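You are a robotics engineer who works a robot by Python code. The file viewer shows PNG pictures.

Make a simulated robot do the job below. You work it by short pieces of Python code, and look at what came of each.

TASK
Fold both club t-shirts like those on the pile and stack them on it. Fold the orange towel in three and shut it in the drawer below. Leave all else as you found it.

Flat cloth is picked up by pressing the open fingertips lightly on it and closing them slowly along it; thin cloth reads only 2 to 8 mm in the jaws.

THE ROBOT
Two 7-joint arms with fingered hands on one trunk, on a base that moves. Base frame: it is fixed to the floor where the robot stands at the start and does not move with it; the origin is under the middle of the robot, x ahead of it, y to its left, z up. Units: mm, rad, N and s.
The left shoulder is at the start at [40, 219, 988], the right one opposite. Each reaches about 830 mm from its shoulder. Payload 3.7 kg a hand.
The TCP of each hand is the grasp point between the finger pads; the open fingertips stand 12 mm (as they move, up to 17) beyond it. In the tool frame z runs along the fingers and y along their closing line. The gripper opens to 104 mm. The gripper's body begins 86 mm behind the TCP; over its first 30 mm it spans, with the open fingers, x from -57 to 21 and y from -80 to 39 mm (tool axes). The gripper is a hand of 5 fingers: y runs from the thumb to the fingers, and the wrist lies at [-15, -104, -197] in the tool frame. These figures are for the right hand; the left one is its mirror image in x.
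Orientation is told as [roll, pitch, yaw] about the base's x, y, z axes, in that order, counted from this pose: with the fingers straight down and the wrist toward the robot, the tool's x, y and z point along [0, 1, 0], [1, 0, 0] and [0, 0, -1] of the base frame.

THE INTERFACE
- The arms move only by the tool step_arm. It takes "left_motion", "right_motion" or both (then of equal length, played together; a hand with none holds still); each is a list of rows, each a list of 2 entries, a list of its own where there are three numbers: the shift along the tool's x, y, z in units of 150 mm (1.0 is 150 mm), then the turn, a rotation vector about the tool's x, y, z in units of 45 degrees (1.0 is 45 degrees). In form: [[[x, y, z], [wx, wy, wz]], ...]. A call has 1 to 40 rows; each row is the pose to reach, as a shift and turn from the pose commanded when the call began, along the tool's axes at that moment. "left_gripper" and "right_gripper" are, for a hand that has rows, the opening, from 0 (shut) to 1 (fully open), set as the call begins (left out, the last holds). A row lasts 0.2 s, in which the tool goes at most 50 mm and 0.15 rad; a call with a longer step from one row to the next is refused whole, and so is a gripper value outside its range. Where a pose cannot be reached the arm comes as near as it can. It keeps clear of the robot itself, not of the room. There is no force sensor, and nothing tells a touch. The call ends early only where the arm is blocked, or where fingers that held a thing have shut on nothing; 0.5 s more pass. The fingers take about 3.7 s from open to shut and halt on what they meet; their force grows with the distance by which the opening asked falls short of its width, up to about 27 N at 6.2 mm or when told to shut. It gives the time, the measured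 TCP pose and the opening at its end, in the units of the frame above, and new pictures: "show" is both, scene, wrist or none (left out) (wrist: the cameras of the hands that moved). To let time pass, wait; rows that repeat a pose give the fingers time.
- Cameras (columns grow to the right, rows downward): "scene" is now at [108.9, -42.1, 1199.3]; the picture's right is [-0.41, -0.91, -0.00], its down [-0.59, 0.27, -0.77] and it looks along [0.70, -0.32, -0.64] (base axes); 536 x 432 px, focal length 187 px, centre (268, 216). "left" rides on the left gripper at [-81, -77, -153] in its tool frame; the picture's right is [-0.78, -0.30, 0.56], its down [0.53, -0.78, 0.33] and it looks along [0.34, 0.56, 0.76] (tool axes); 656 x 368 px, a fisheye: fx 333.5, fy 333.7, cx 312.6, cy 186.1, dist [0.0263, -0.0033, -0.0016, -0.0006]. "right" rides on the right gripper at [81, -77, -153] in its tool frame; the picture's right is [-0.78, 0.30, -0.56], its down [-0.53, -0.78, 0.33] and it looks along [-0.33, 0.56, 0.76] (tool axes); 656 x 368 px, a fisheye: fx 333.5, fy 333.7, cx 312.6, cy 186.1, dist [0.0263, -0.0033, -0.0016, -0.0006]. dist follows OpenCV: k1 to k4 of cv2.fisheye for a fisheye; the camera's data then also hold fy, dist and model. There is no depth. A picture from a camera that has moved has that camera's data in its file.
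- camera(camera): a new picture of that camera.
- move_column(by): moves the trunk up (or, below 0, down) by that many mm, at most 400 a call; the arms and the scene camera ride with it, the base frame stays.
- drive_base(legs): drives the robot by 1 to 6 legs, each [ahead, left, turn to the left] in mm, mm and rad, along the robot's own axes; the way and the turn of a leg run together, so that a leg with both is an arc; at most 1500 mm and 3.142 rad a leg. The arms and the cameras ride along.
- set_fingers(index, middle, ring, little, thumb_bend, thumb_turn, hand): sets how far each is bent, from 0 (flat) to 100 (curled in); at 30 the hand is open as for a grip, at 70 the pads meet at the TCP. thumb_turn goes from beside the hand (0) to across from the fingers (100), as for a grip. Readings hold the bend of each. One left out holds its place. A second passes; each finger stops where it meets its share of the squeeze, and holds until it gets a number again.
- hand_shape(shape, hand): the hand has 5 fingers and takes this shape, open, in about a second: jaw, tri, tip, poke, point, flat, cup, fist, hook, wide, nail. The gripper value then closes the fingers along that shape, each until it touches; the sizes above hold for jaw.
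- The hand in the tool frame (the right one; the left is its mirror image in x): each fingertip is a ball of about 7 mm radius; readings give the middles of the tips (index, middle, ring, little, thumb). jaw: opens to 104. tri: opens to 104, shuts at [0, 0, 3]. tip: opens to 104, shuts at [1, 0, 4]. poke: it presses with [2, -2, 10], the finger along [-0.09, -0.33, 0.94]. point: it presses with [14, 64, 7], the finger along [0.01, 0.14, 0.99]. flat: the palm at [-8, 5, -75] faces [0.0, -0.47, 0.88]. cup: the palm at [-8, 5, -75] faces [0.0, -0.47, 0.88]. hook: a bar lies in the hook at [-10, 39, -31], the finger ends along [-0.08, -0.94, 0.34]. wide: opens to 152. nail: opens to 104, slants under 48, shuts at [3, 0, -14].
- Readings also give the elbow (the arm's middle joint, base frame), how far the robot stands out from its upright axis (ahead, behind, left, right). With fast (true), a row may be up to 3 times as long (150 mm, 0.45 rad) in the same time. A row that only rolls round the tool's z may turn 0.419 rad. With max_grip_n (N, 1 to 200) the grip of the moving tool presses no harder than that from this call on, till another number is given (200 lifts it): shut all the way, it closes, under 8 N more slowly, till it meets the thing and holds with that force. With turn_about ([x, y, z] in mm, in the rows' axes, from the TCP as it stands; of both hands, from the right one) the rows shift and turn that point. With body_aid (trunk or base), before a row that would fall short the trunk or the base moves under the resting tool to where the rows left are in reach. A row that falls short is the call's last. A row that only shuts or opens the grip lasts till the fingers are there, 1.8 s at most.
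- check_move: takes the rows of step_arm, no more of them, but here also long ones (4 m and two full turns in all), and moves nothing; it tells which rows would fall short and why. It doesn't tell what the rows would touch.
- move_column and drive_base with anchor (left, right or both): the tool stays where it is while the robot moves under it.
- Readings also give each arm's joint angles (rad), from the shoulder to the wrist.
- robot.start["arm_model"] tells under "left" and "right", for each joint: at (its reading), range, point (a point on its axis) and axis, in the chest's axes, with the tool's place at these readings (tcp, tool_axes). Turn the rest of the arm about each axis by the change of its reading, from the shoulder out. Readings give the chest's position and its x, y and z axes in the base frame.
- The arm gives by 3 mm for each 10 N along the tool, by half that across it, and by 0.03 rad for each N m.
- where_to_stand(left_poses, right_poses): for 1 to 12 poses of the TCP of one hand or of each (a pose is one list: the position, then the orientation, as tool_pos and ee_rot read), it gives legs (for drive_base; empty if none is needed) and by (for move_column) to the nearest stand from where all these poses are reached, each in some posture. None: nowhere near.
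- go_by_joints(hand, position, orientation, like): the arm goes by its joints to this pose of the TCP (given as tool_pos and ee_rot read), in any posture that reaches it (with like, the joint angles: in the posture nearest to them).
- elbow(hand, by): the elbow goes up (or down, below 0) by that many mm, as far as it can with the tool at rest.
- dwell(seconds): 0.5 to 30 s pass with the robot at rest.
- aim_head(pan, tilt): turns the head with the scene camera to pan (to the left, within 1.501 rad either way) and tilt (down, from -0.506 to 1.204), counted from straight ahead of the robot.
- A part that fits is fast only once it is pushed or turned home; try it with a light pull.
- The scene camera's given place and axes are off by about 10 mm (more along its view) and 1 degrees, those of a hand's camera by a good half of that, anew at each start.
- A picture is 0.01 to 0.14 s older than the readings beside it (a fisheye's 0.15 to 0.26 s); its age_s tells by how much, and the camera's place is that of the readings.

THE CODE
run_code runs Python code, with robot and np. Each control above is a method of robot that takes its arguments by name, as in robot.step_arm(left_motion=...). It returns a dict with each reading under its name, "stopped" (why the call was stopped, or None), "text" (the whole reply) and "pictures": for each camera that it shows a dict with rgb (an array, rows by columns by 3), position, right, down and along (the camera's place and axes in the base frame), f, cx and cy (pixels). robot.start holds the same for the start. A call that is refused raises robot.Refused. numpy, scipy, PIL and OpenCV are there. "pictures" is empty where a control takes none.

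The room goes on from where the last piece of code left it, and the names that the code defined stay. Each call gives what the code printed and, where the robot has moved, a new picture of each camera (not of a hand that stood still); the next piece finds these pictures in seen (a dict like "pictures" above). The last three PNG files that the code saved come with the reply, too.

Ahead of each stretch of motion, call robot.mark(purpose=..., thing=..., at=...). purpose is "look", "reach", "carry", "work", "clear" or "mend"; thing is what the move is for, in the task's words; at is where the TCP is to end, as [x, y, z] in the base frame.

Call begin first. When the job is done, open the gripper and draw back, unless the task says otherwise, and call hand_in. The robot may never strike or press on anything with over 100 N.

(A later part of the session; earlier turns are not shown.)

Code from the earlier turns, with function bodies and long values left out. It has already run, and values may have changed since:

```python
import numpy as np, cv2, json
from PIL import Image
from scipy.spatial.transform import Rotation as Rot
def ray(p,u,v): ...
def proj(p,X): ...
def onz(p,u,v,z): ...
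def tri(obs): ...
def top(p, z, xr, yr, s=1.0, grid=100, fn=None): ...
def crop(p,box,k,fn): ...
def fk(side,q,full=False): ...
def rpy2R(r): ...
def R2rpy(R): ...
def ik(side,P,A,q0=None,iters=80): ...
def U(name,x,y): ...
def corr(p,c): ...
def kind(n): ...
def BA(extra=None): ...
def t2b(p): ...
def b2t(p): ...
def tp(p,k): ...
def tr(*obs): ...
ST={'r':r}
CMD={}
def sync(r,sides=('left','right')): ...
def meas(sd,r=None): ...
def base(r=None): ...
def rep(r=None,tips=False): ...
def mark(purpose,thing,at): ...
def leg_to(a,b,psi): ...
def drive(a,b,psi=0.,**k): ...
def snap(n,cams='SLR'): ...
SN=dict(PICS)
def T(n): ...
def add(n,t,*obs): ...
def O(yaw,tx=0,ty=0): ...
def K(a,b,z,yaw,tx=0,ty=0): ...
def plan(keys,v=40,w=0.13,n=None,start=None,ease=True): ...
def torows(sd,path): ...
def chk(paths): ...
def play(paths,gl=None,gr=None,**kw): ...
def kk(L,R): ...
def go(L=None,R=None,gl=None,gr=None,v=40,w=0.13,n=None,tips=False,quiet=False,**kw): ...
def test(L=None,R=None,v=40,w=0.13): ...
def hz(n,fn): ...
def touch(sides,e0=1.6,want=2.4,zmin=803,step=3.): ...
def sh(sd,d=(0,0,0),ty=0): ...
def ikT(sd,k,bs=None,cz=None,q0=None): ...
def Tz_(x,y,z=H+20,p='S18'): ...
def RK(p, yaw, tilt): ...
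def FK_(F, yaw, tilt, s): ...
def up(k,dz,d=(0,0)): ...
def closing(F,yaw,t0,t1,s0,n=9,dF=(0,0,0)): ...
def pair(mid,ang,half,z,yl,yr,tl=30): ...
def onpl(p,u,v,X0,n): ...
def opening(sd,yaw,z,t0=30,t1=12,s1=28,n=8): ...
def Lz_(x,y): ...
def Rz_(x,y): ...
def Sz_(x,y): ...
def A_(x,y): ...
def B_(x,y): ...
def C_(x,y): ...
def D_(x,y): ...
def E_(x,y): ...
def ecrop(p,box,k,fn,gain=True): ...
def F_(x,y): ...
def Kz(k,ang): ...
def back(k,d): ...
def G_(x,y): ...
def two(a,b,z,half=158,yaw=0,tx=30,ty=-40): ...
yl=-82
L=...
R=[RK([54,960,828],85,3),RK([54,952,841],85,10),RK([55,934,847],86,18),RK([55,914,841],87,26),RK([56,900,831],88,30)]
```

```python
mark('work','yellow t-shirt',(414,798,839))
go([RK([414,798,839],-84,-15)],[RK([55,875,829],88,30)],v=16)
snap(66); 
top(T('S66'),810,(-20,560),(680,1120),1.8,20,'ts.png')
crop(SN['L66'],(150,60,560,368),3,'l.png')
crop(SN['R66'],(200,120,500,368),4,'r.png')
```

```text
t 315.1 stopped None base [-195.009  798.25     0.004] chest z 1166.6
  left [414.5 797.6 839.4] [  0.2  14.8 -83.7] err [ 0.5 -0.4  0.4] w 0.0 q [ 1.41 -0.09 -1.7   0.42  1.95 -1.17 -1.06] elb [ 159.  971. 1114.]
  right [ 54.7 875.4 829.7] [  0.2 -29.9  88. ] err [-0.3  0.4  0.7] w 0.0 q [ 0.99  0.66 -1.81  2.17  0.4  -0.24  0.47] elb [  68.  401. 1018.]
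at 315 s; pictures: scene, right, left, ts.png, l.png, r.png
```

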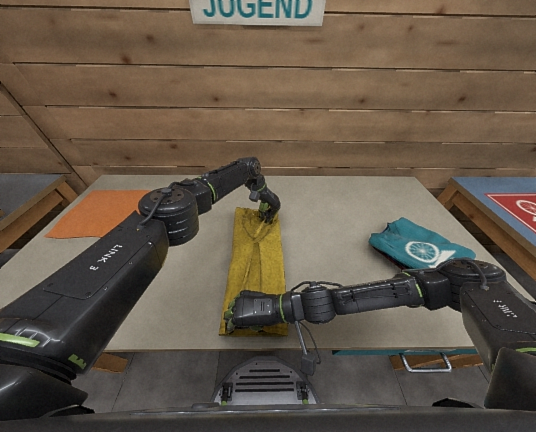

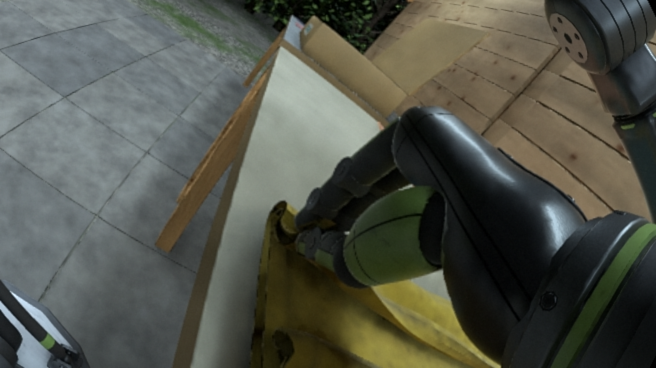

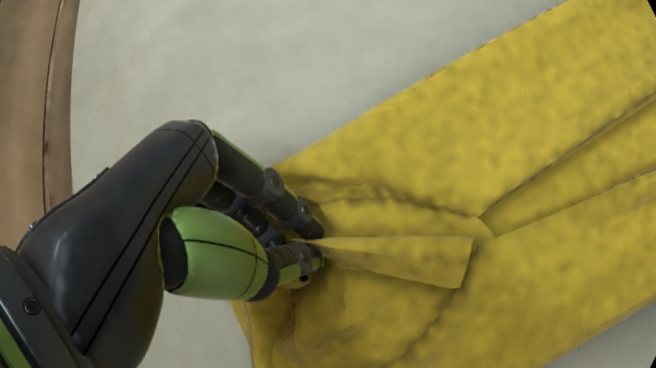

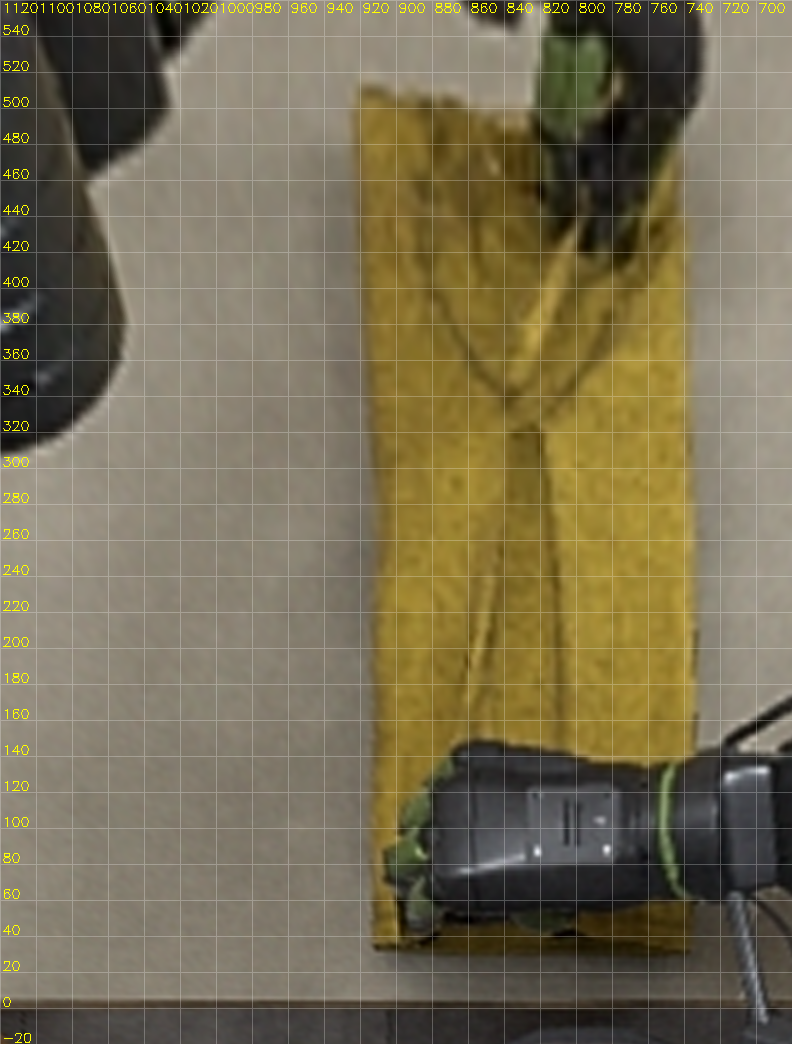

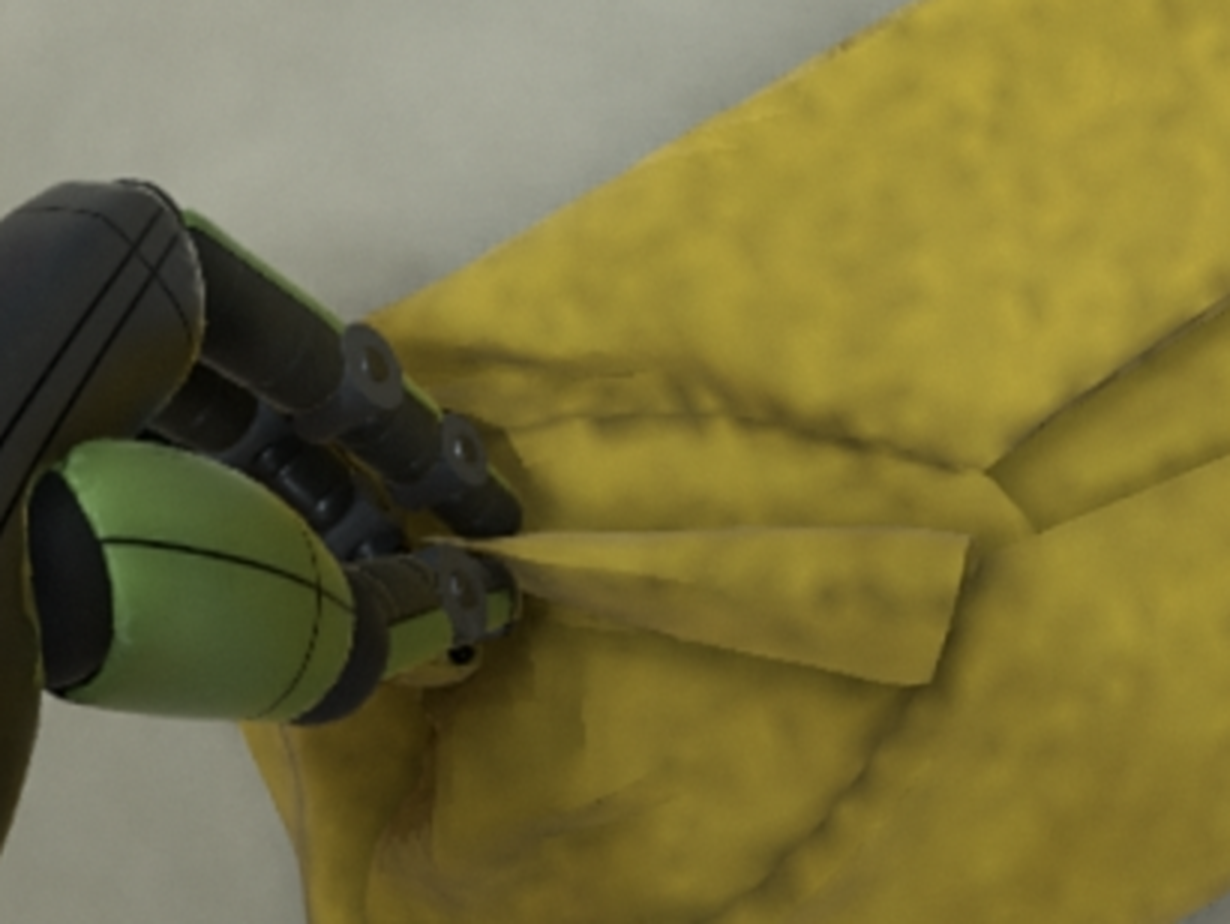

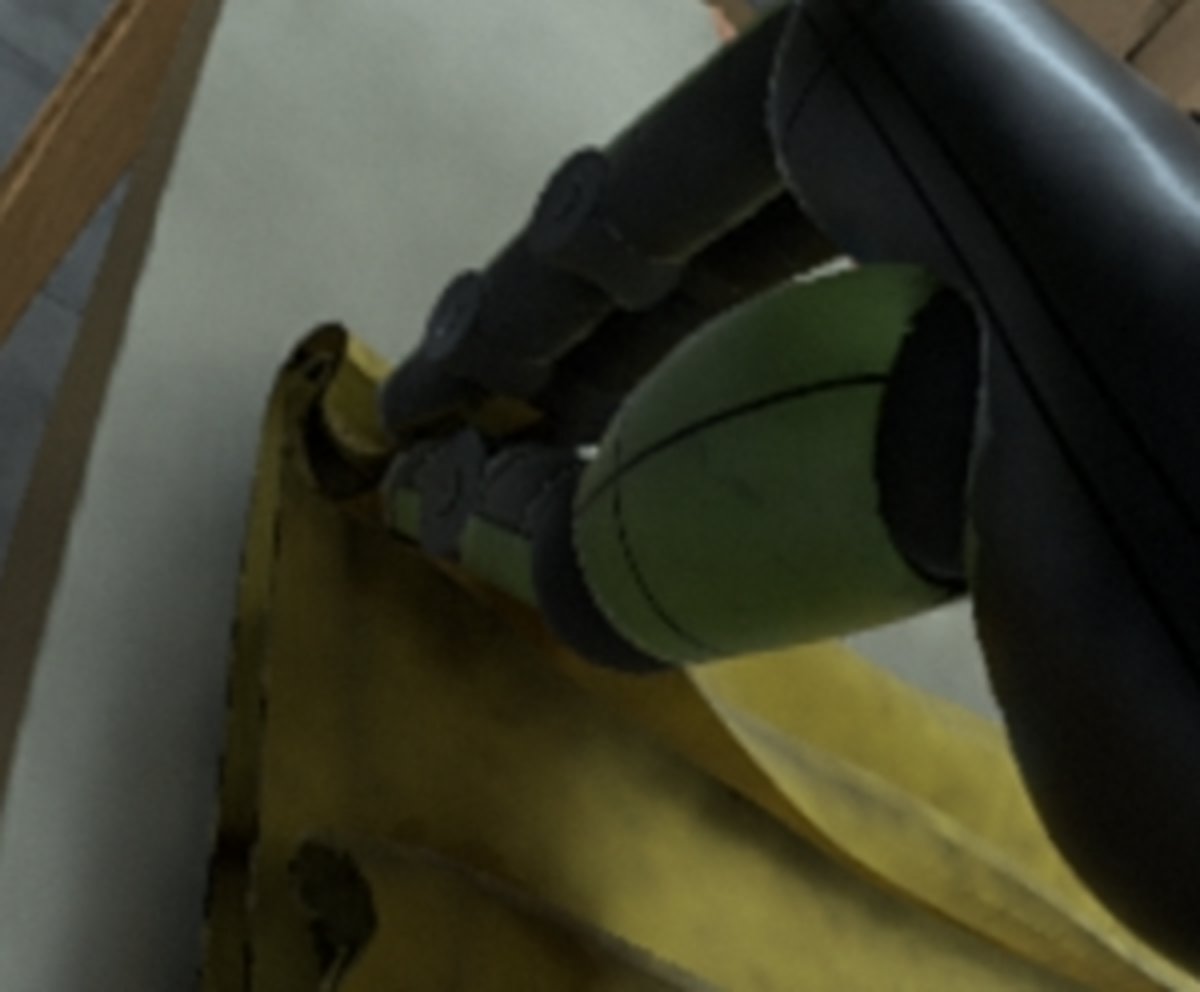

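```python
def TK_(Tp,yaw,tilt,s):
    A=RK([0,0,0],yaw,tilt)[1]; return (np.array(Tp,float)+s*A[:,1]-4*A[:,2],A)
P,A=CMD['left']; T0=P-8*A[:,1]+4*A[:,2]
P,A=CMD['right']; F0=P+7*A[:,1]+4*A[:,2]
print(T0,F0)
n=7; L=[];R=[]
for i in range(1,n+1):
    u=i/n
    L.append(TK_(T0+np.array([0,-5,834-T0[2]])*u,-84+8*u,-15+25*u,8+17*u))
    R.append(FK_(F0+np.array([0,-5,825-F0[2]])*u,88-2*u,30-38*u,7+18*u))
T1=T0+[0,-5,834-T0[2]]; F1=F0+[0,-5,825-F0[2]]
L2=[TK_(T1+[-3,-22,-1],-73,12,25),TK_(T1+[-5,-42,0],-70,12,25),TK_(T1+[-12,-48,30],-66,8,25),TK_(T1+[-40,-20,85],-55,0,25)]
R2=[FK_(F1+[0,-18,-1],86,-10,25),FK_(F1+[0,-36,0],85,-10,25),FK_(F1+[3,-44,28],83,-6,25),FK_(F1+[20,-70,85],75,0,25)]
r=chk({'left':L+L2,'right':R+R2}); print(r['text'][:200])
print([ikT('left',k) for k in L2]); print([k[0].round() for k in L2+R2])
```

```text
[413.08405023 806.7146799  837.20684906] [ 55.28136595 883.05726657 829.03589838]
every row is in reach
left fingertips at the last pose, as now bent (base frame): [[1179.0, 19.0, 918.0], [1196.0, 33.0, 920.0], [1210.0, 39.0, 924.0], [1224.0, 42.0, 936.0], [1180.0, 34.0, 919.0]]
ri
[(array([ 1.27,  0.16, -1.51,  0.78,  2.07, -0.77, -1.02]), np.float64(0.2), np.float64(0.001)), (array([ 1.28,  0.13, -1.55,  0.81,  2.02, -0.69, -0.9 ]), np.float64(0.2), np.float64(0.0)), (array([ 1.39,  0.15, -1.66,  0.92,  1.92, -0.67, -0.6 ]), np.float64(0.3), np.float64(0.001)), (array([ 1.63,  0.24, -1.84,  1.21,  1.73, -0.71, -0.02]), np.float64(0.1), np.float64(0.0))]
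[array([417., 757., 842.]), array([416., 738., 843.]), array([411., 732., 871.]), array([387., 761., 923.]), array([ 54., 836., 832.]), array([ 53., 818., 833.]), array([ 55., 810., 860.]), array([ 69., 784., 914.])]
at 315 s; pictures: scene
```

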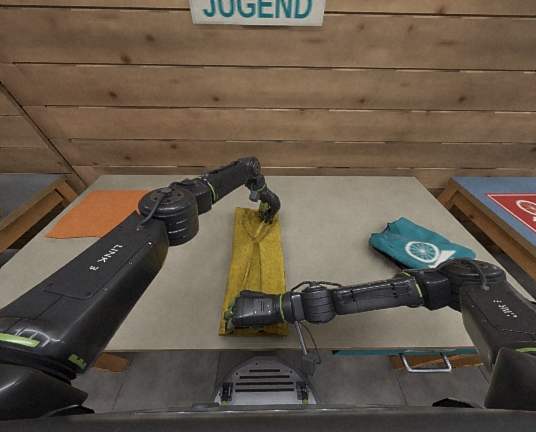

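```python
mark('clear','yellow t-shirt',(411,732,871))
play({'left':L,'right':R},gl=0.36,gr=0.36)
snap(67)
go(L2[:3],R2[:3],v=16)
snap(68)
top(T('S68'),810,(-20,560),(680,1120),1.8,20,'ts.png')
hz(67,'h67.png'); 
a=Image.fromarray(SN['L68']['rgb']).crop((220,60,620,368)).resize((1000,770),Image.LANCZOS)
b=Image.fromarray(SN['R68']['rgb']).crop((200,60,520,368)).resize((800,770),Image.LANCZOS)
Image.fromarray(np.hstack([a,b])).save('h68.png')
```

```text
t 319.4 stopped None base [-194.912  798.272    0.004] chest z 1166.1
  left [411.2 731.7 871.7] [  0.3  -8.1 -65.9] err [0.2 0.1 0.3] w 38.5 q [ 1.44  0.18 -1.74  1.01  1.94 -0.61 -0.55] elb [ 161. 1055. 1121.]
  right [ 54.8 811.1 860.6] [ 0.2  5.7 83. ] err [-0.5  1.3  1. ] w 38.7 q [ 1.48  0.48 -1.9   2.35  0.93 -0.9   0.62] elb [ 140.  452. 1132.]
at 319 s; pictures: scene, right, left, ts.png, h67.png, h68.png
```

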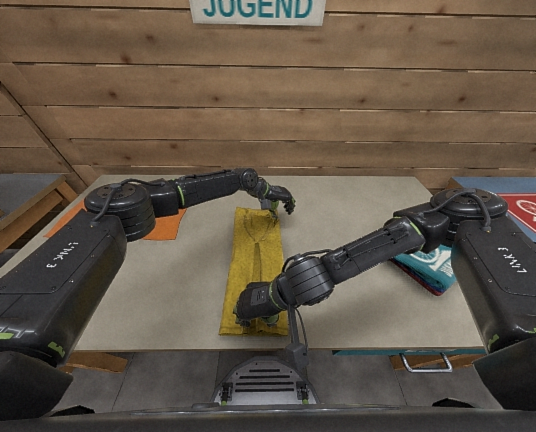

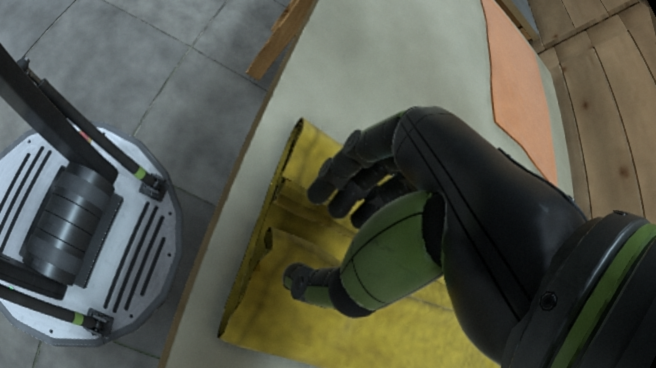

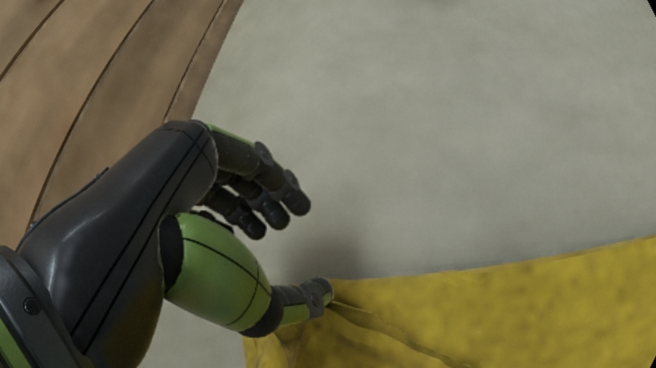

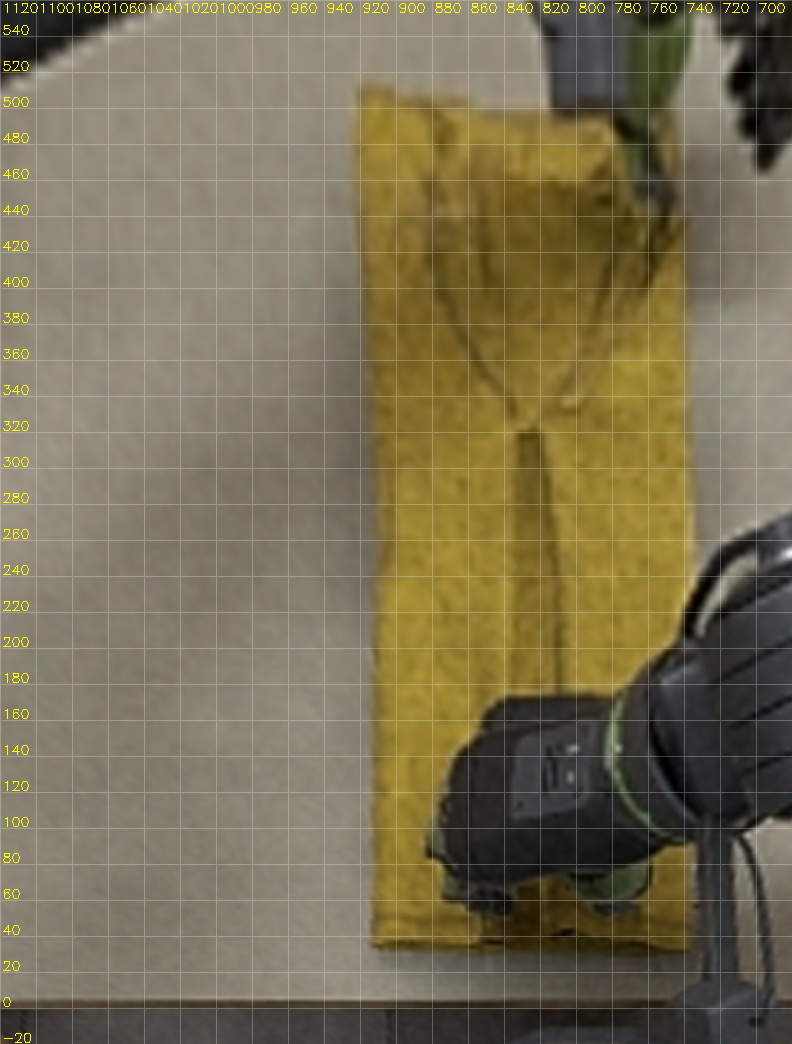

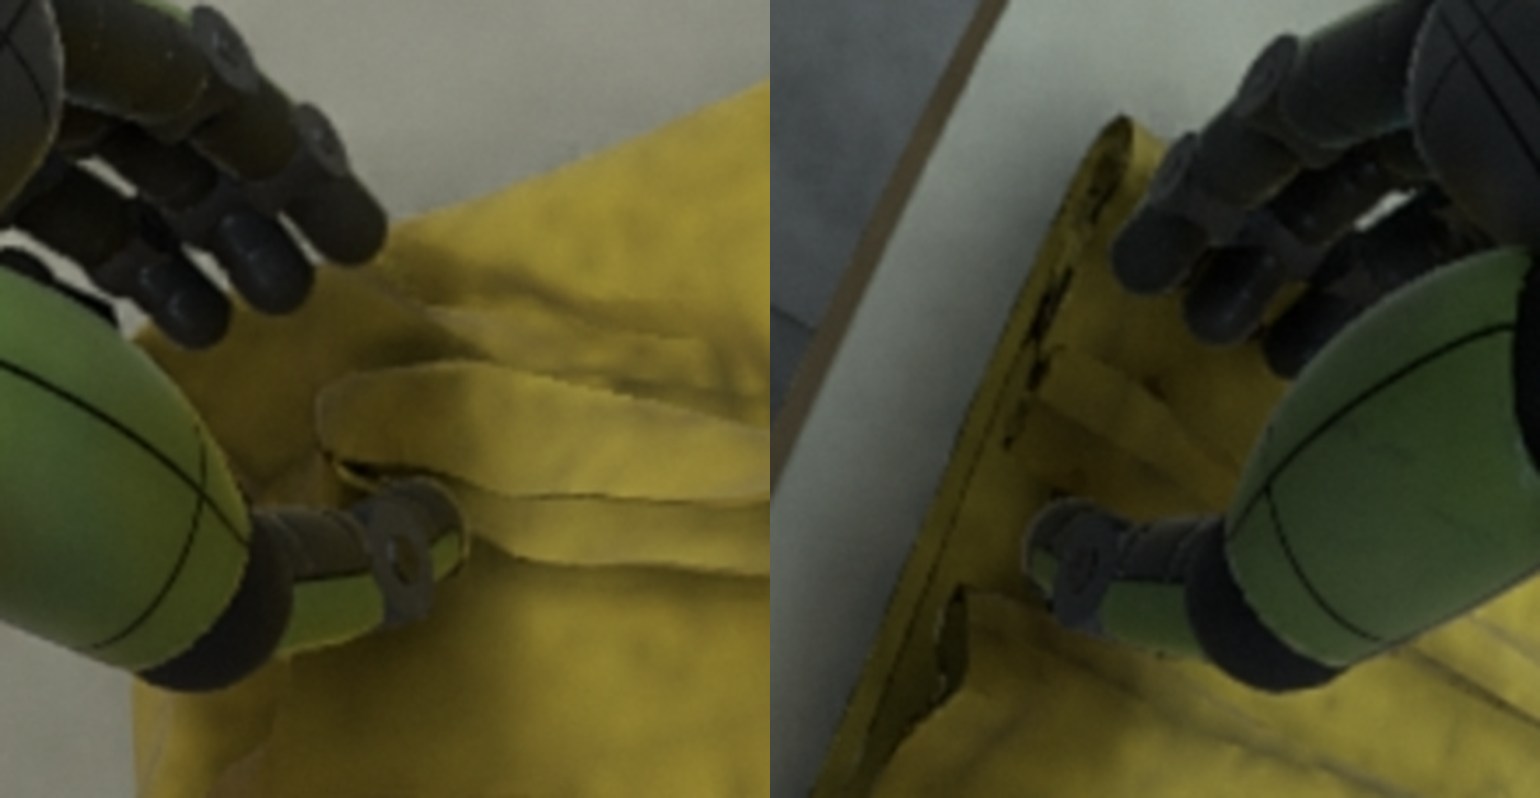

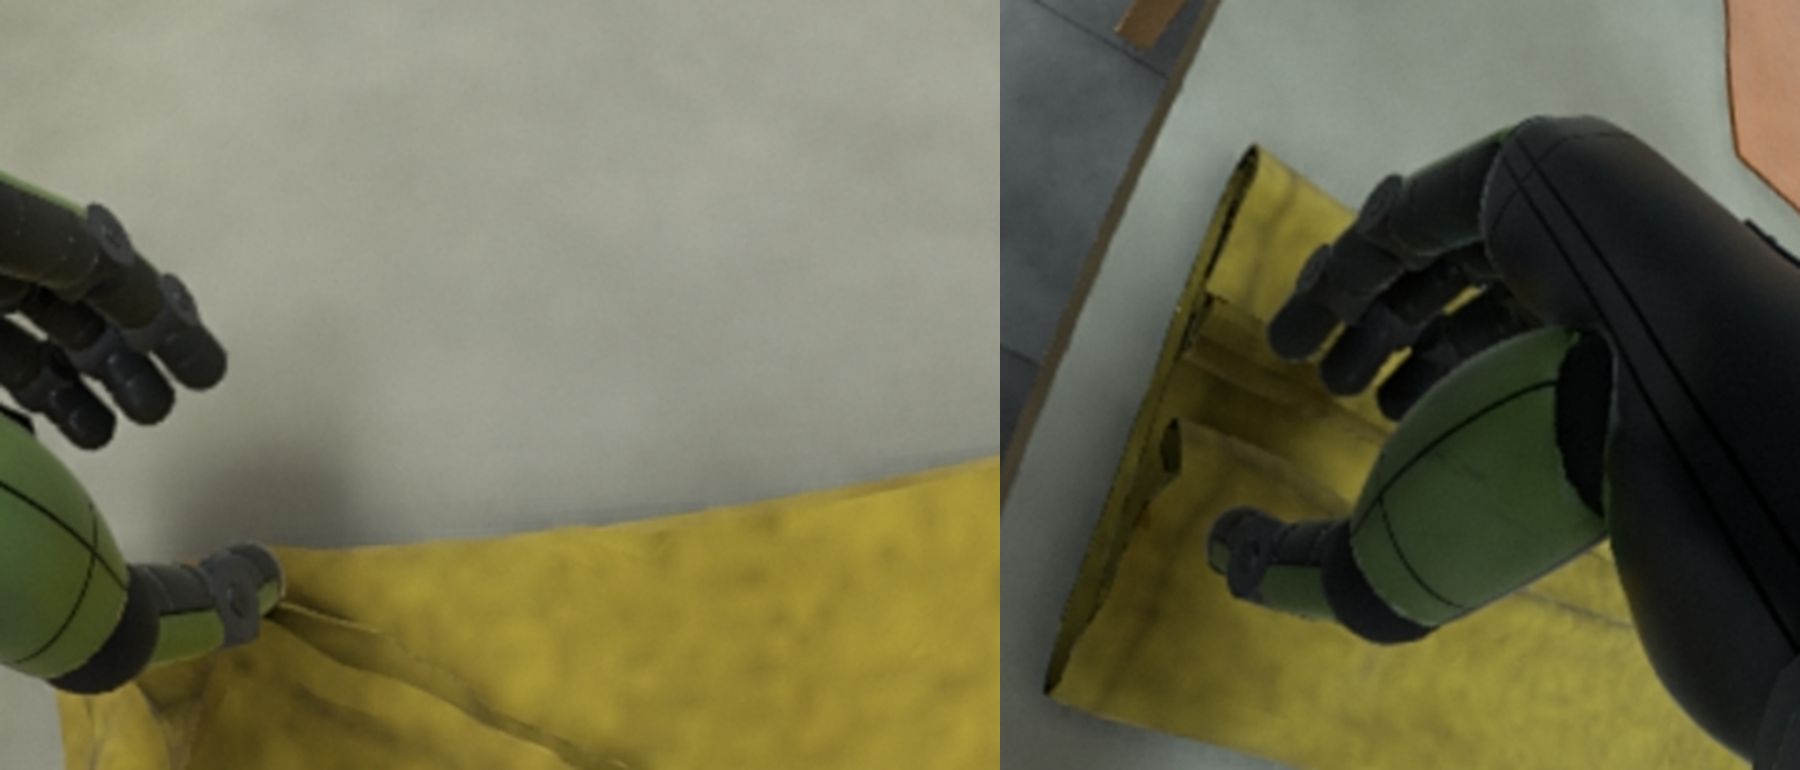

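```python
keys=[k for k in SN if k.startswith('S')]
print(keys)
from PIL import ImageDraw
def sheet(keys,fn,box=(150,130,420,380),k=1.3,cols=5):
    ims=[]
    for kx in keys:
        im=Image.fromarray(SN[kx]['rgb']).crop(box); im=im.resize((int(im.width*k),int(im.height*k)),Image.LANCZOS)
        ImageDraw.Draw(im).text((4,4),kx,fill=(255,255,0)); ims.append(np.array(im))
    while len(ims)%cols: ims.append(np.zeros_like(ims[0]))
    Image.fromarray(np.vstack([np.hstack(ims[i:i+cols]) for i in range(0,len(ims),cols)])).save(fn)
sheet([k for k in keys if k[1:].isdigit() and 16<=int(k[1:])<=40],'sheet.png')
```

```text
['S0', 'S2', 'S3', 'S4', 'S5', 'S6', 'S7', 'S8', 'S9', 'S10', 'S11', 'S12', 'S13', 'S14', 'S15', 'S16', 'S17', 'S18', 'S19', 'S20', 'S21', 'S22', 'S23', 'S24', 'S25', 'S26', 'S27', 'S28', 'S29', 'S30', 'S31', 'S32', 'S33', 'S34', 'S35', 'S36', 'S37', 'S38', 'S39', 'S40', 'S41', 'S42', 'S43', 'S44', 'S45', 'S46', 'S47', 'S48', 'S49', 'S50', 'S51', 'S52', 'S53', 'S54', 'S55', 'S56', 'S57', 'S58', 'S59', 'S60', 'S61', 'S62', 'S63', 'S64', 'S65', 'S66', 'S67', 'S68']
at 319 s; pictures: sheet.png
```

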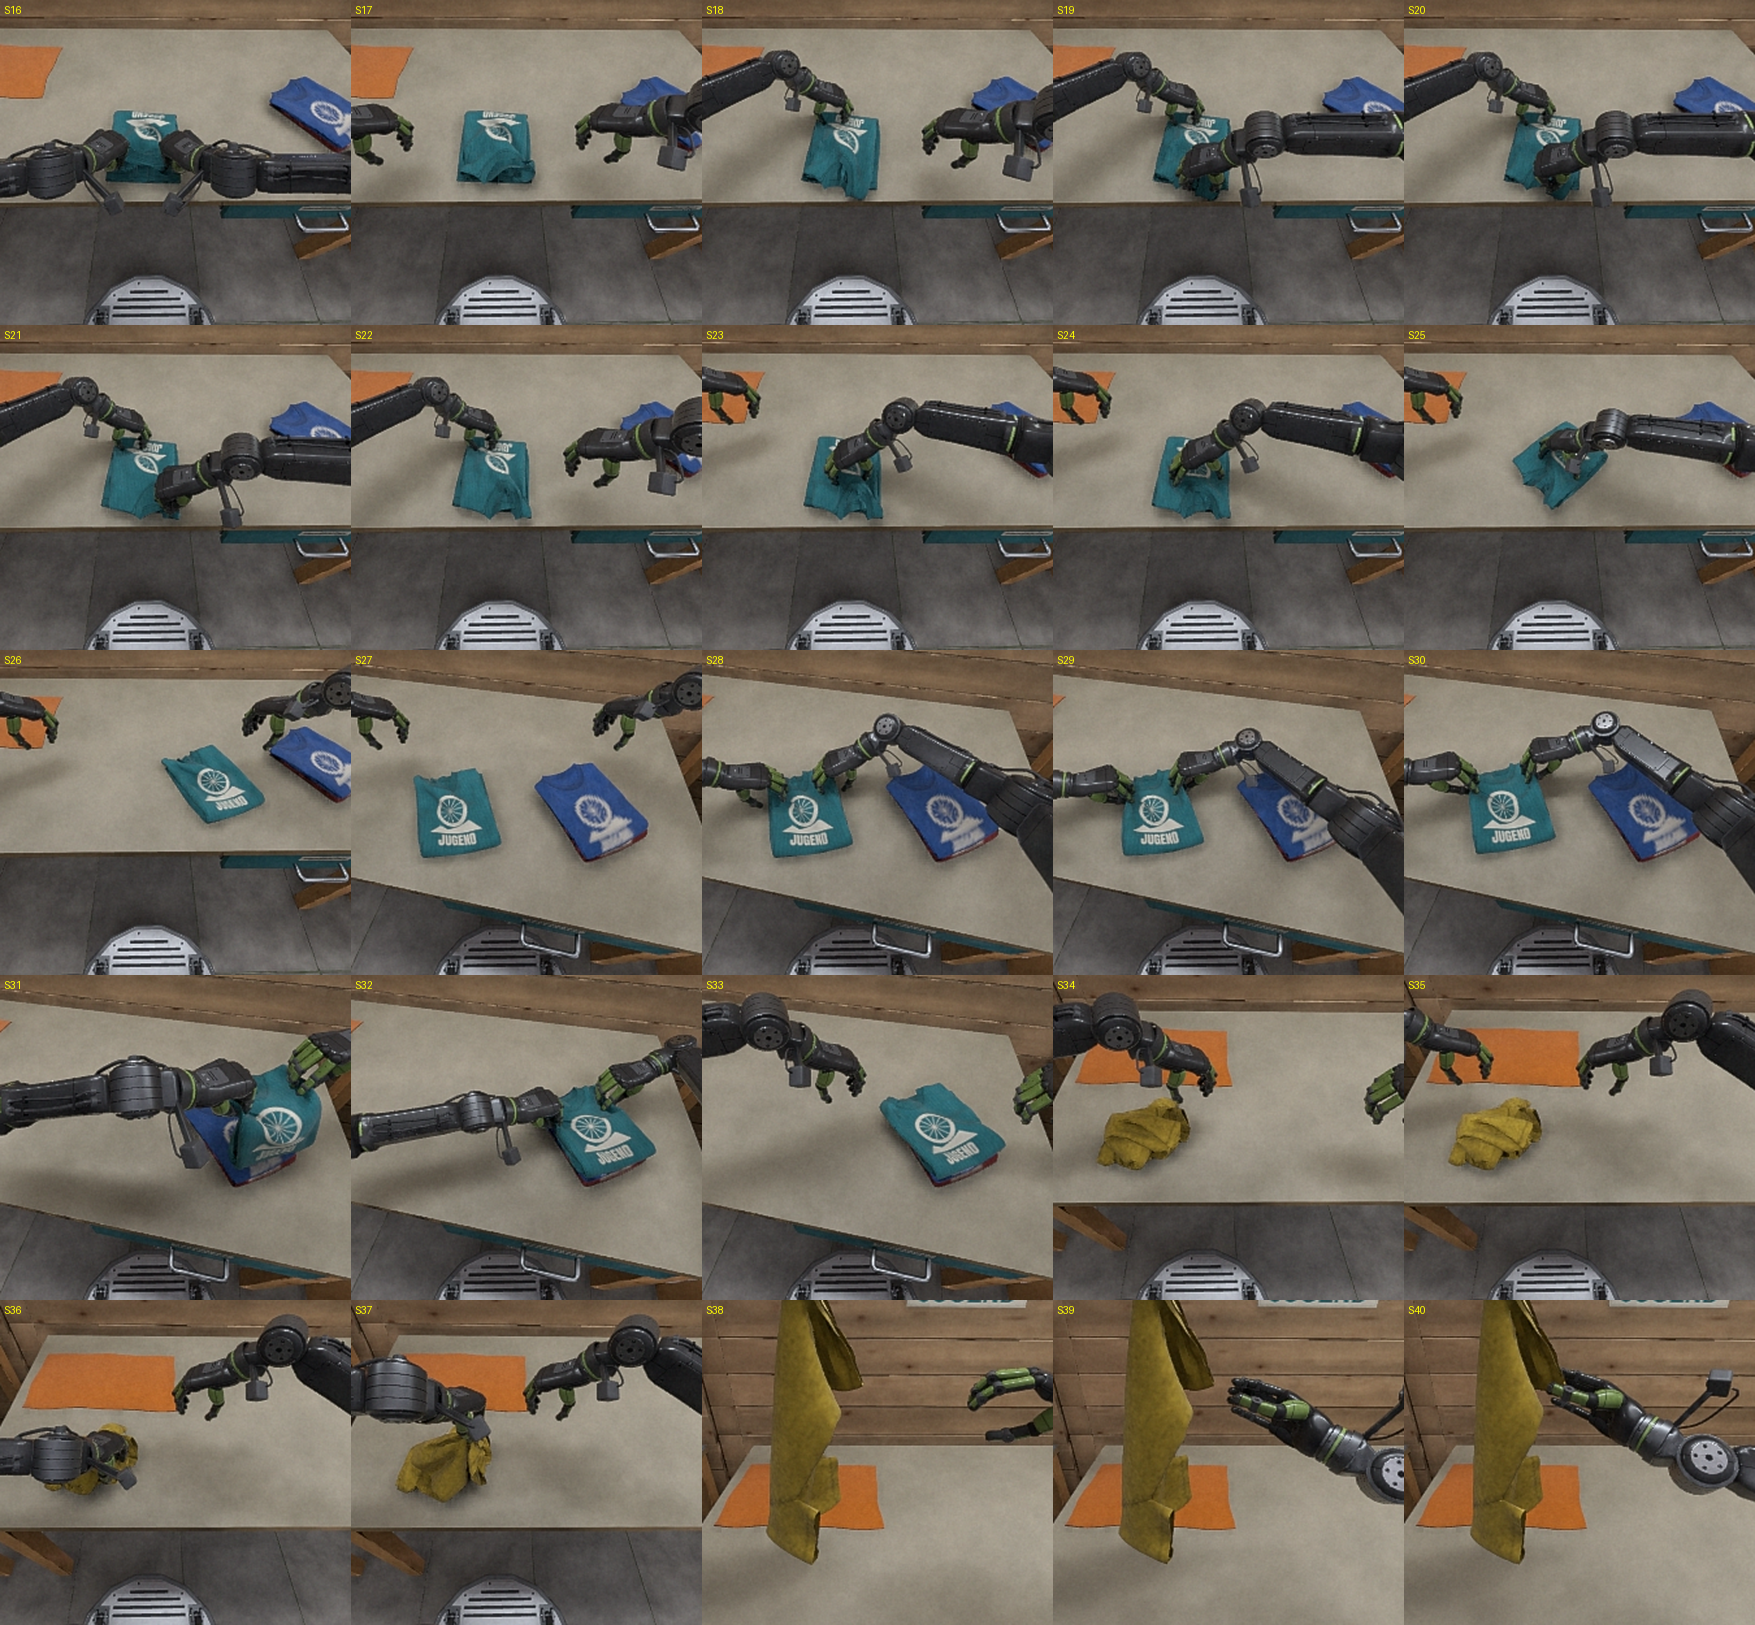

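```python
sheet(['S%d'%i for i in range(10,18)],'sheet.png',box=(180,130,380,340),k=2.2,cols=4)
sheet([c+str(i) for i in range(11,17) for c in 'LR' if c+str(i) in SN],'sheet2.png',box=(130,60,560,368),k=1.0,cols=4)
for i in range(11,17):
    for c in 'LR':
        if c+str(i) in SN:
            p=T(c+str(i)); print(c,i,np.round(p['position']))
```

```text
L 11 [324. 739. 976.]
R 11 [-22. 707. 921.]
L 12 [ 306.  872. 1076.]
R 12 [ 133.  588. 1081.]
L 13 [385. 834. 963.]
R 13 [380. 750. 970.]
L 14 [371. 832. 963.]
R 14 [367. 753. 969.]
L 15 [ 220.  835. 1093.]
R 15 [ 216.  751. 1098.]
L 16 [-55. 837. 964.]
R 16 [-59. 752. 968.]
at 319 s; pictures: sheet.png, sheet2.png
```

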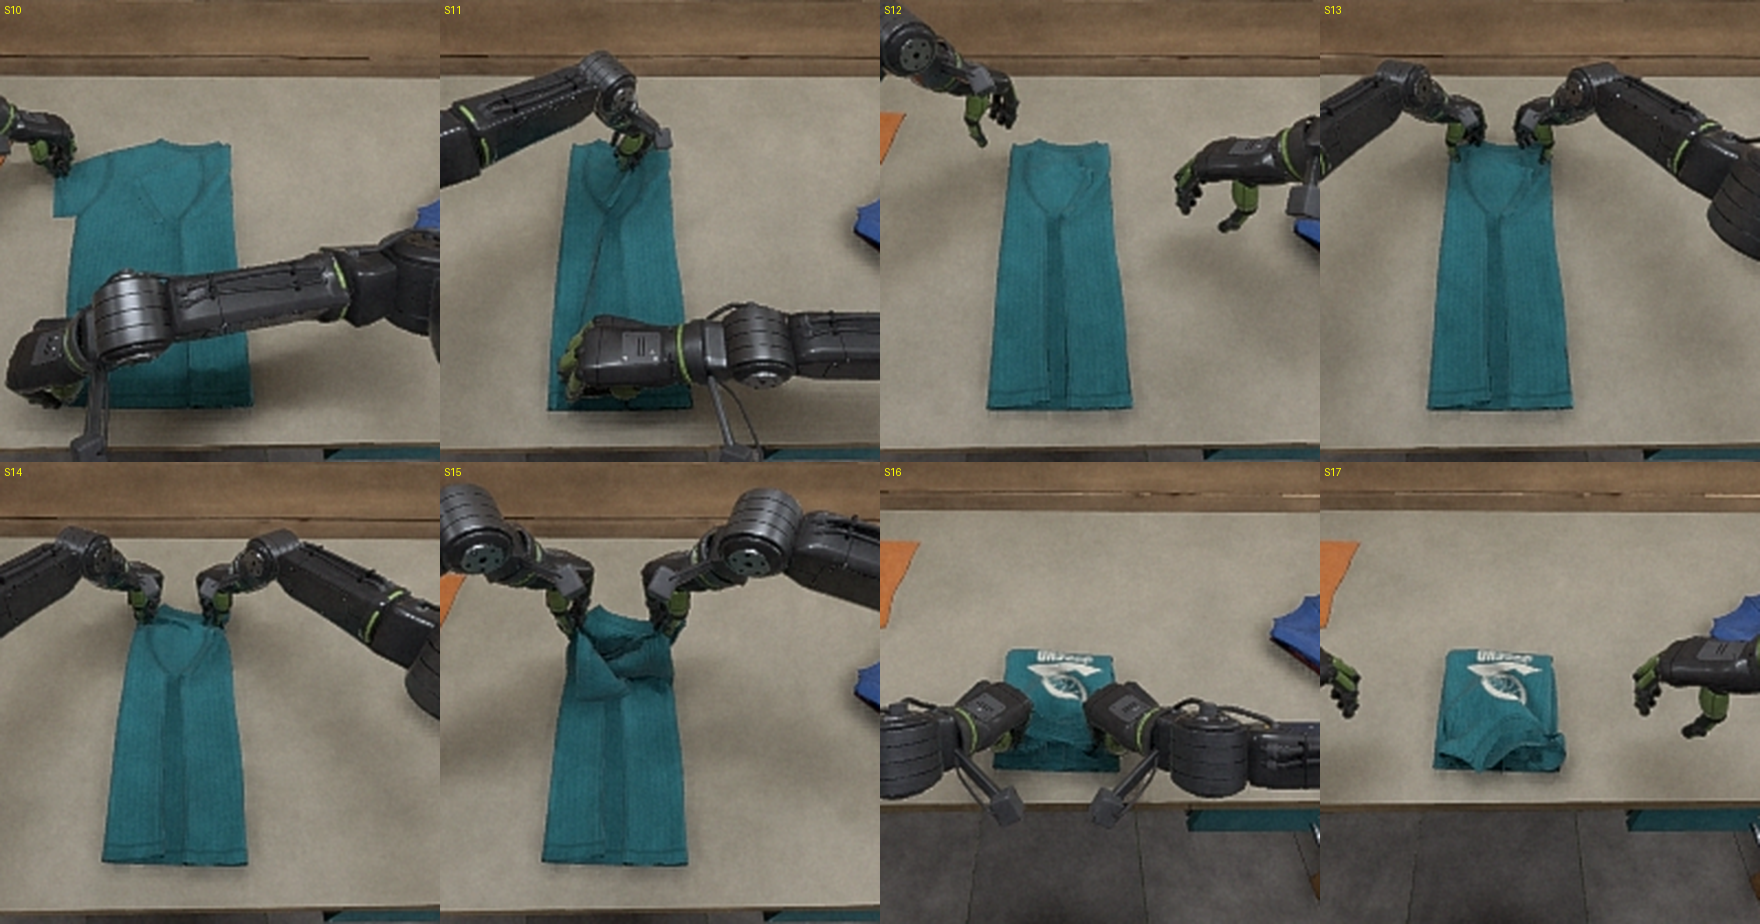

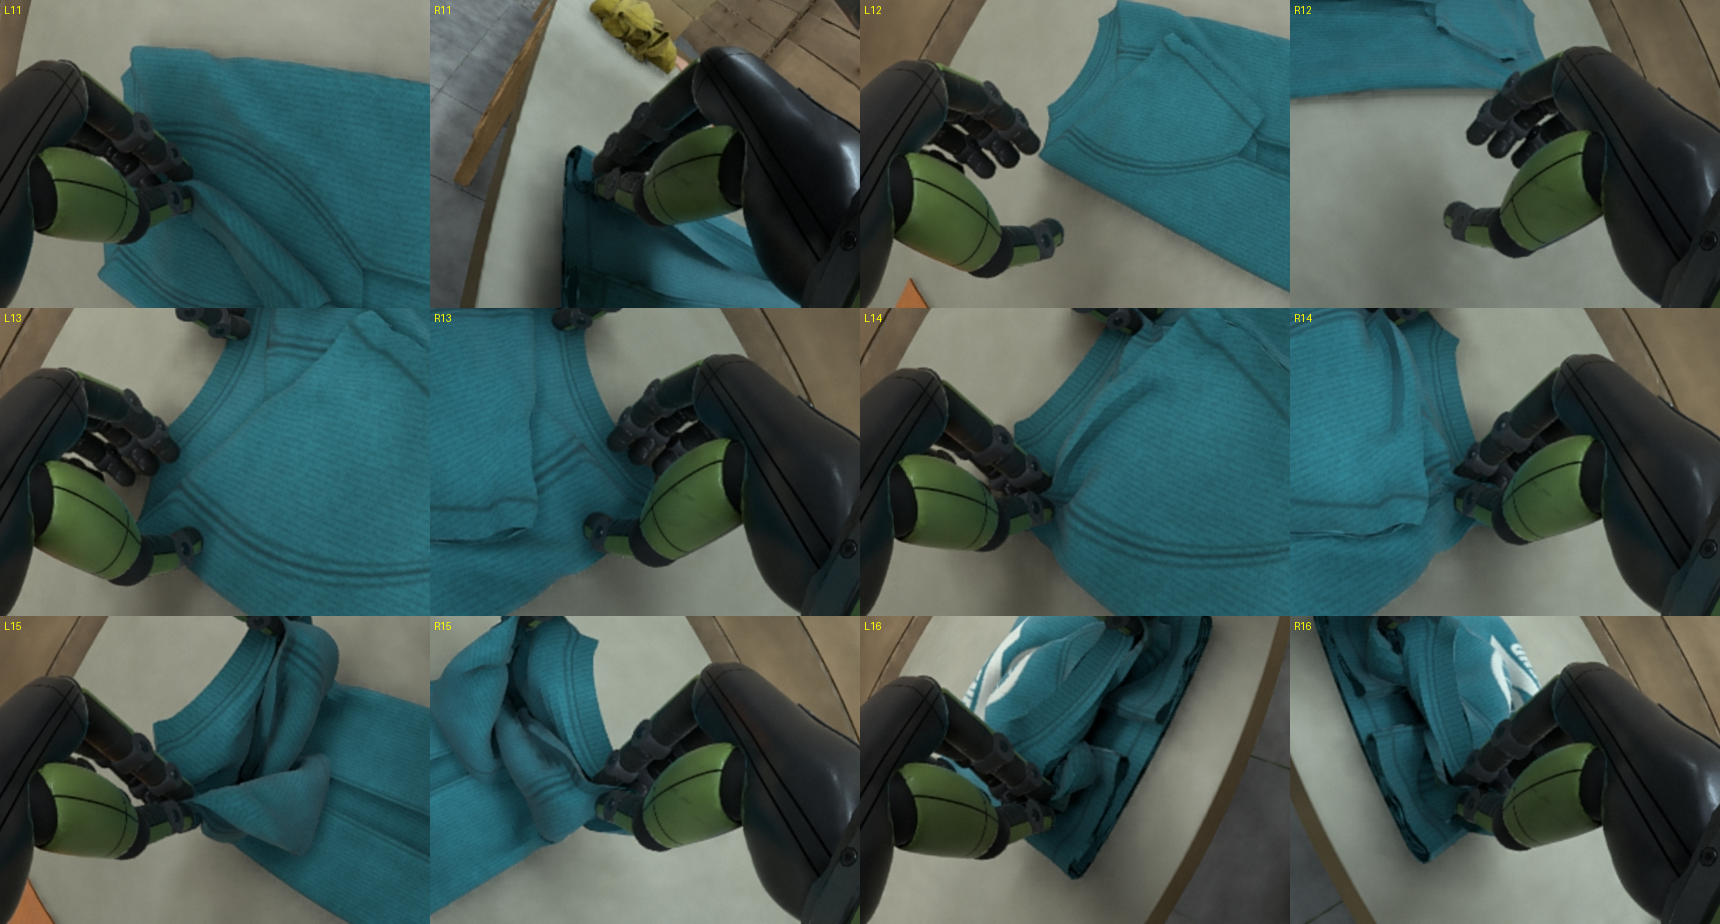

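```python
def EK(p,sd,yaw,tilt,lean,ang=0):
    # end pinch pose: yaw inward, thumb-down tilt, wrist leaning outward; ang turns the pair
    s=1 if sd=='right' else -1
    A=RK([0,0,0],s*yaw,tilt)[1]
    y=O(s*yaw)[:,1]
    A=Rot.from_rotvec(np.radians(s*lean)*y).as_matrix()@A
    return (np.array(p,float),Rot.from_euler('z',ang,degrees=True).as_matrix()@A)
k=EK([0,0,0],'right',25,6,8); print(k[1]@np.array([-15,-104,-197]),k[1]@np.array([81,-77,-153]))
print([ (j['range']) for j in robot.start['arm_model']['left']['joints']] if 'joints' in robot.start['arm_model']['left'] else robot.start['arm_model']['left'].keys())
for ba in (-195,-230,-260,-290,-320):
  for cz in (1167,1225):
    bs=np.array([ba,828,0])
    q0=[1.2,0.9,-1.7,2.2,1.0,-0.6,0]
    print(ba,cz,ikT('right',EK([48,764,815],'right',25,5,8),bs,cz,q0),ikT('right',EK([465,772,845],'right',30,0,8),bs,cz,q0)[1:],ikT('right',EK([530,785,845],'right',30,14,8),bs,cz,q0)[1:])
```

```text
[-95.24077757 -89.21745565 181.16136424] [-109.32047293   15.3967674   153.98368015]
dict_keys(['at', 'range', 'point', 'axis', 'slides', 'tcp', 'tool_axes'])
-195 1167 (array([ 0.48,  0.83, -1.46,  2.48, -0.05, -1.25,  1.24]), np.float64(23.1), np.float64(0.009)) (np.float64(0.1), np.float64(0.0)) (np.float64(0.3), np.float64(0.0))
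-195 1225 (array([ 0.32,  0.85, -1.42,  2.39, -0.19, -1.13,  1.22]), np.float64(0.0), np.float64(0.0)) (np.float64(0.1), np.float64(0.0)) (np.float64(6.6), np.float64(0.01))
-230 1167 (array([ 0.56,  0.85, -1.41,  2.48,  0.07, -1.24,  1.21]), np.float64(3.0), np.float64(0.002)) (np.float64(0.3), np.float64(0.001)) (np.float64(20.6), np.float64(0.026))
-230 1225 (array([ 0.4 ,  0.84, -1.39,  2.33, -0.06, -1.09,  1.19]), np.float64(0.3), np.float64(0.0)) (np.float64(6.4), np.float64(0.013)) (np.float64(41.6), np.float64(0.033))
-260 1167 (array([ 0.63,  0.85, -1.38,  2.42,  0.17, -1.2 ,  1.19]), np.float64(0.2), np.float64(0.001)) (np.float64(18.4), np.float64(0.028)) (np.float64(56.4), np.float64(0.031))
-260 1225 (array([ 0.47,  0.82, -1.36,  2.27,  0.03, -1.05,  1.17]), np.float64(0.1), np.float64(0.001)) (np.float64(37.7), np.float64(0.032)) (np.float64(73.4), np.float64(0.047))
-290 1167 (array([ 0.69,  0.84, -1.36,  2.34,  0.26, -1.14,  1.16]), np.float64(0.1), np.float64(0.0)) (np.float64(50.8), np.float64(0.042)) (np.float64(87.6), np.float64(0.04))
-290 1225 (array([ 0.54,  0.8 , -1.35,  2.2 ,  0.12, -1.01,  1.13]), np.float64(0.1), np.float64(0.0)) (np.float64(66.3), np.float64(0.045)) (np.float64(104.1), np.float64(0.074))
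-320 1167 (array([ 0.75,  0.82, -1.35,  2.26,  0.34, -1.09,  1.12]), np.float64(0.1), np.float64(0.0)) (np.float64(76.3), np.float64(0.069)) (np.float64(118.2), np.float64(0.05))
-320 1225 (array([ 0.61,  0.78, -1.34,  2.12,  0.21, -0.96,  1.09]), np.float64(0.0), np.float64(0.0)) (np.float64(95.1), np.float64(0.058)) (np.float64(134.0), np.float64(0.094))
at 319 s; pictures: none, as the robot has not moved
```

```python
mark('reach','yellow t-shirt',(48,884,850))
drive(-268,826,0.)
L=[RK([300,815,905],-55,5),EK([160,885,900],'left',35,5,6),EK([60,886,862],'left',25,5,8),EK([48,884,845],'left',25,5,8)]
R=[RK([0,812,880],66,0),EK([30,772,880],'right',38,4,5),EK([46,764,858],'right',25,5,8),EK([47,764,845],'right',25,5,8)]
r=test(L,R)
```

```text
t 321.0 stopped None base [-261.982  827.407    0.   ] chest z 1165.9
  left [337.7 757.  872.2] [  0.3  -8.2 -66.1] err [0. 0. 0.] w 38.5 q [ 1.44  0.18 -1.74  1.    1.94 -0.61 -0.55] elb [  90. 1081. 1121.]
  right [-19.  838.9 860.7] [ 0.1  5.8 82.9] err [0. 0. 0.] w 38.7 q [ 1.48  0.47 -1.9   2.35  0.93 -0.9   0.62] elb [  66.  479. 1132.]
right hand would fall short: row 6, 7, 8, 9, 10 (row 6: joint 4 at its end (1 is at the shoulder); short by 12.0 mm and 0.105 rad; another posture of the arm reaches the last pose; with body_aid the robot looks for a place from which the rows are in reach)
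left fingertips at the last pose, as now bent (base frame): [[897.0, 202.0, 843.0], [908.0, 216.0, 842.0], [918.0, 229.0, 843.0], [929.0, 242.0, 853.0], [859.0, 239.0, 839.0]]
right fingertips at the last pose, as now bent (base frame): [[876.0, 117.0, 844.0], [880.0, 100.0, 842.0], [883.0, 84.0, 843.0], [888.0, 68.0, 853.0], [826.0, 100.0, 839.0]]
at 321 s; pictures: scene, right, left
```

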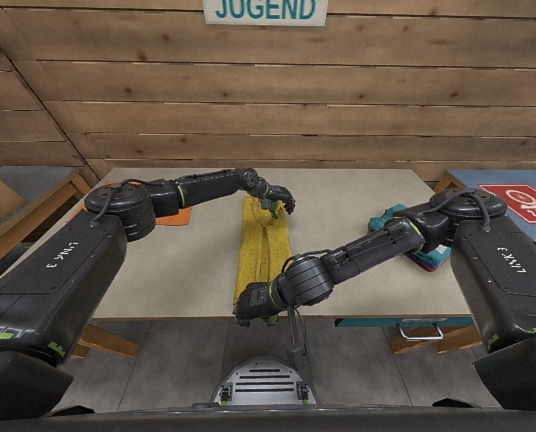

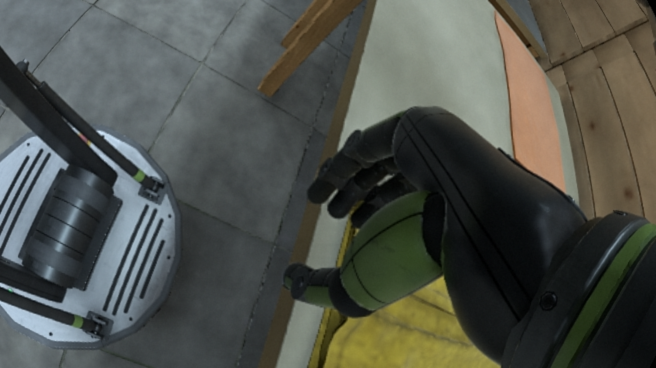

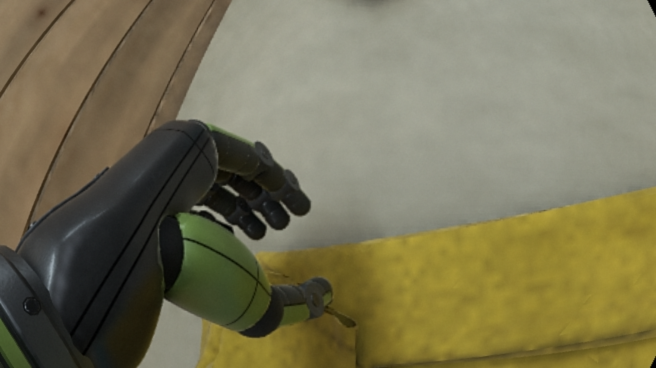

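```python
r=robot.move_column(by=55); ST['r']=r; sync(r); rep(r)
L=[RK([290,820,925],-54,5),EK([160,885,905],'left',35,5,6),EK([62,886,862],'left',25,5,8),EK([48,884,843],'left',25,5,8)]
R=[RK([10,810,905],66,0),EK([42,772,880],'right',40,4,5),EK([48,764,856],'right',26,5,8),EK([47,764,843],'right',25,5,8)]
r=test(L,R)
if 'every row' in r['text']:
    go(L,R,gl=0.38,gr=0.38)
    snap(69)
    top(T('S69'),812,(-20,560),(640,1020),1.8,20,'ts.png')
    hz(69,'h.png')
    a=top(T('L69'),808,(0,200),(800,960),4,20); b=top(T('R69'),808,(0,200),(690,850),4,20); Image.fromarray(np.hstack([a,b])).save('tt.png')
```

```text
t 322.3 stopped None base [-261.84   827.234    0.   ] chest z 1220.4
  left [338.3 755.9 926.1] [  0.2  -8.1 -66.2] err [0. 0. 0.] w 38.5 q [ 1.44  0.18 -1.74  1.01  1.94 -0.61 -0.55] elb [  90. 1081. 1176.]
  right [-18.7 838.2 914.4] [ 0.2  5.8 82.7] err [0. 0. 0.] w 38.7 q [ 1.48  0.47 -1.91  2.36  0.92 -0.9   0.63] elb [  66.  479. 1188.]
every row is in reach
left fingertips at the last pose, as now bent (base frame): [[897.0, 203.0, 842.0], [907.0, 216.0, 841.0], [917.0, 230.0, 841.0], [928.0, 243.0, 851.0], [858.0, 239.0, 838.0]]
right fingertips at the last pose, as now bent (base frame): [[877.0, 117.0, 843.0], [880.0, 101.0, 841.0], [883.0, 85.0, 843.0], [888.0, 69.0, 852.0], [826.0, 101.0, 839.0]]
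t 324.9 stopped None base [-261.96  827.31    0.  ] chest z 1220.4
  left [ 47.  884.5 843.4] [ -8.   -5.2 -24.5] err [-1.   0.5  0.4] w 39.8 q [ 1.09  0.78 -1.96  2.36  0.04 -1.13  1.61] elb [ -14. 1255. 1105.]
  right [ 47.9 764.6 844.2] [ 8.1 -4.9 24.3] err [0.9 0.6 1.2] w 40.6 q [ 0.9   0.83 -1.74  2.36  0.08 -1.13  1.44] elb [ -46.  386. 1075.]
at 325 s; pictures: scene, right, left, ts.png, h.png, tt.png
```

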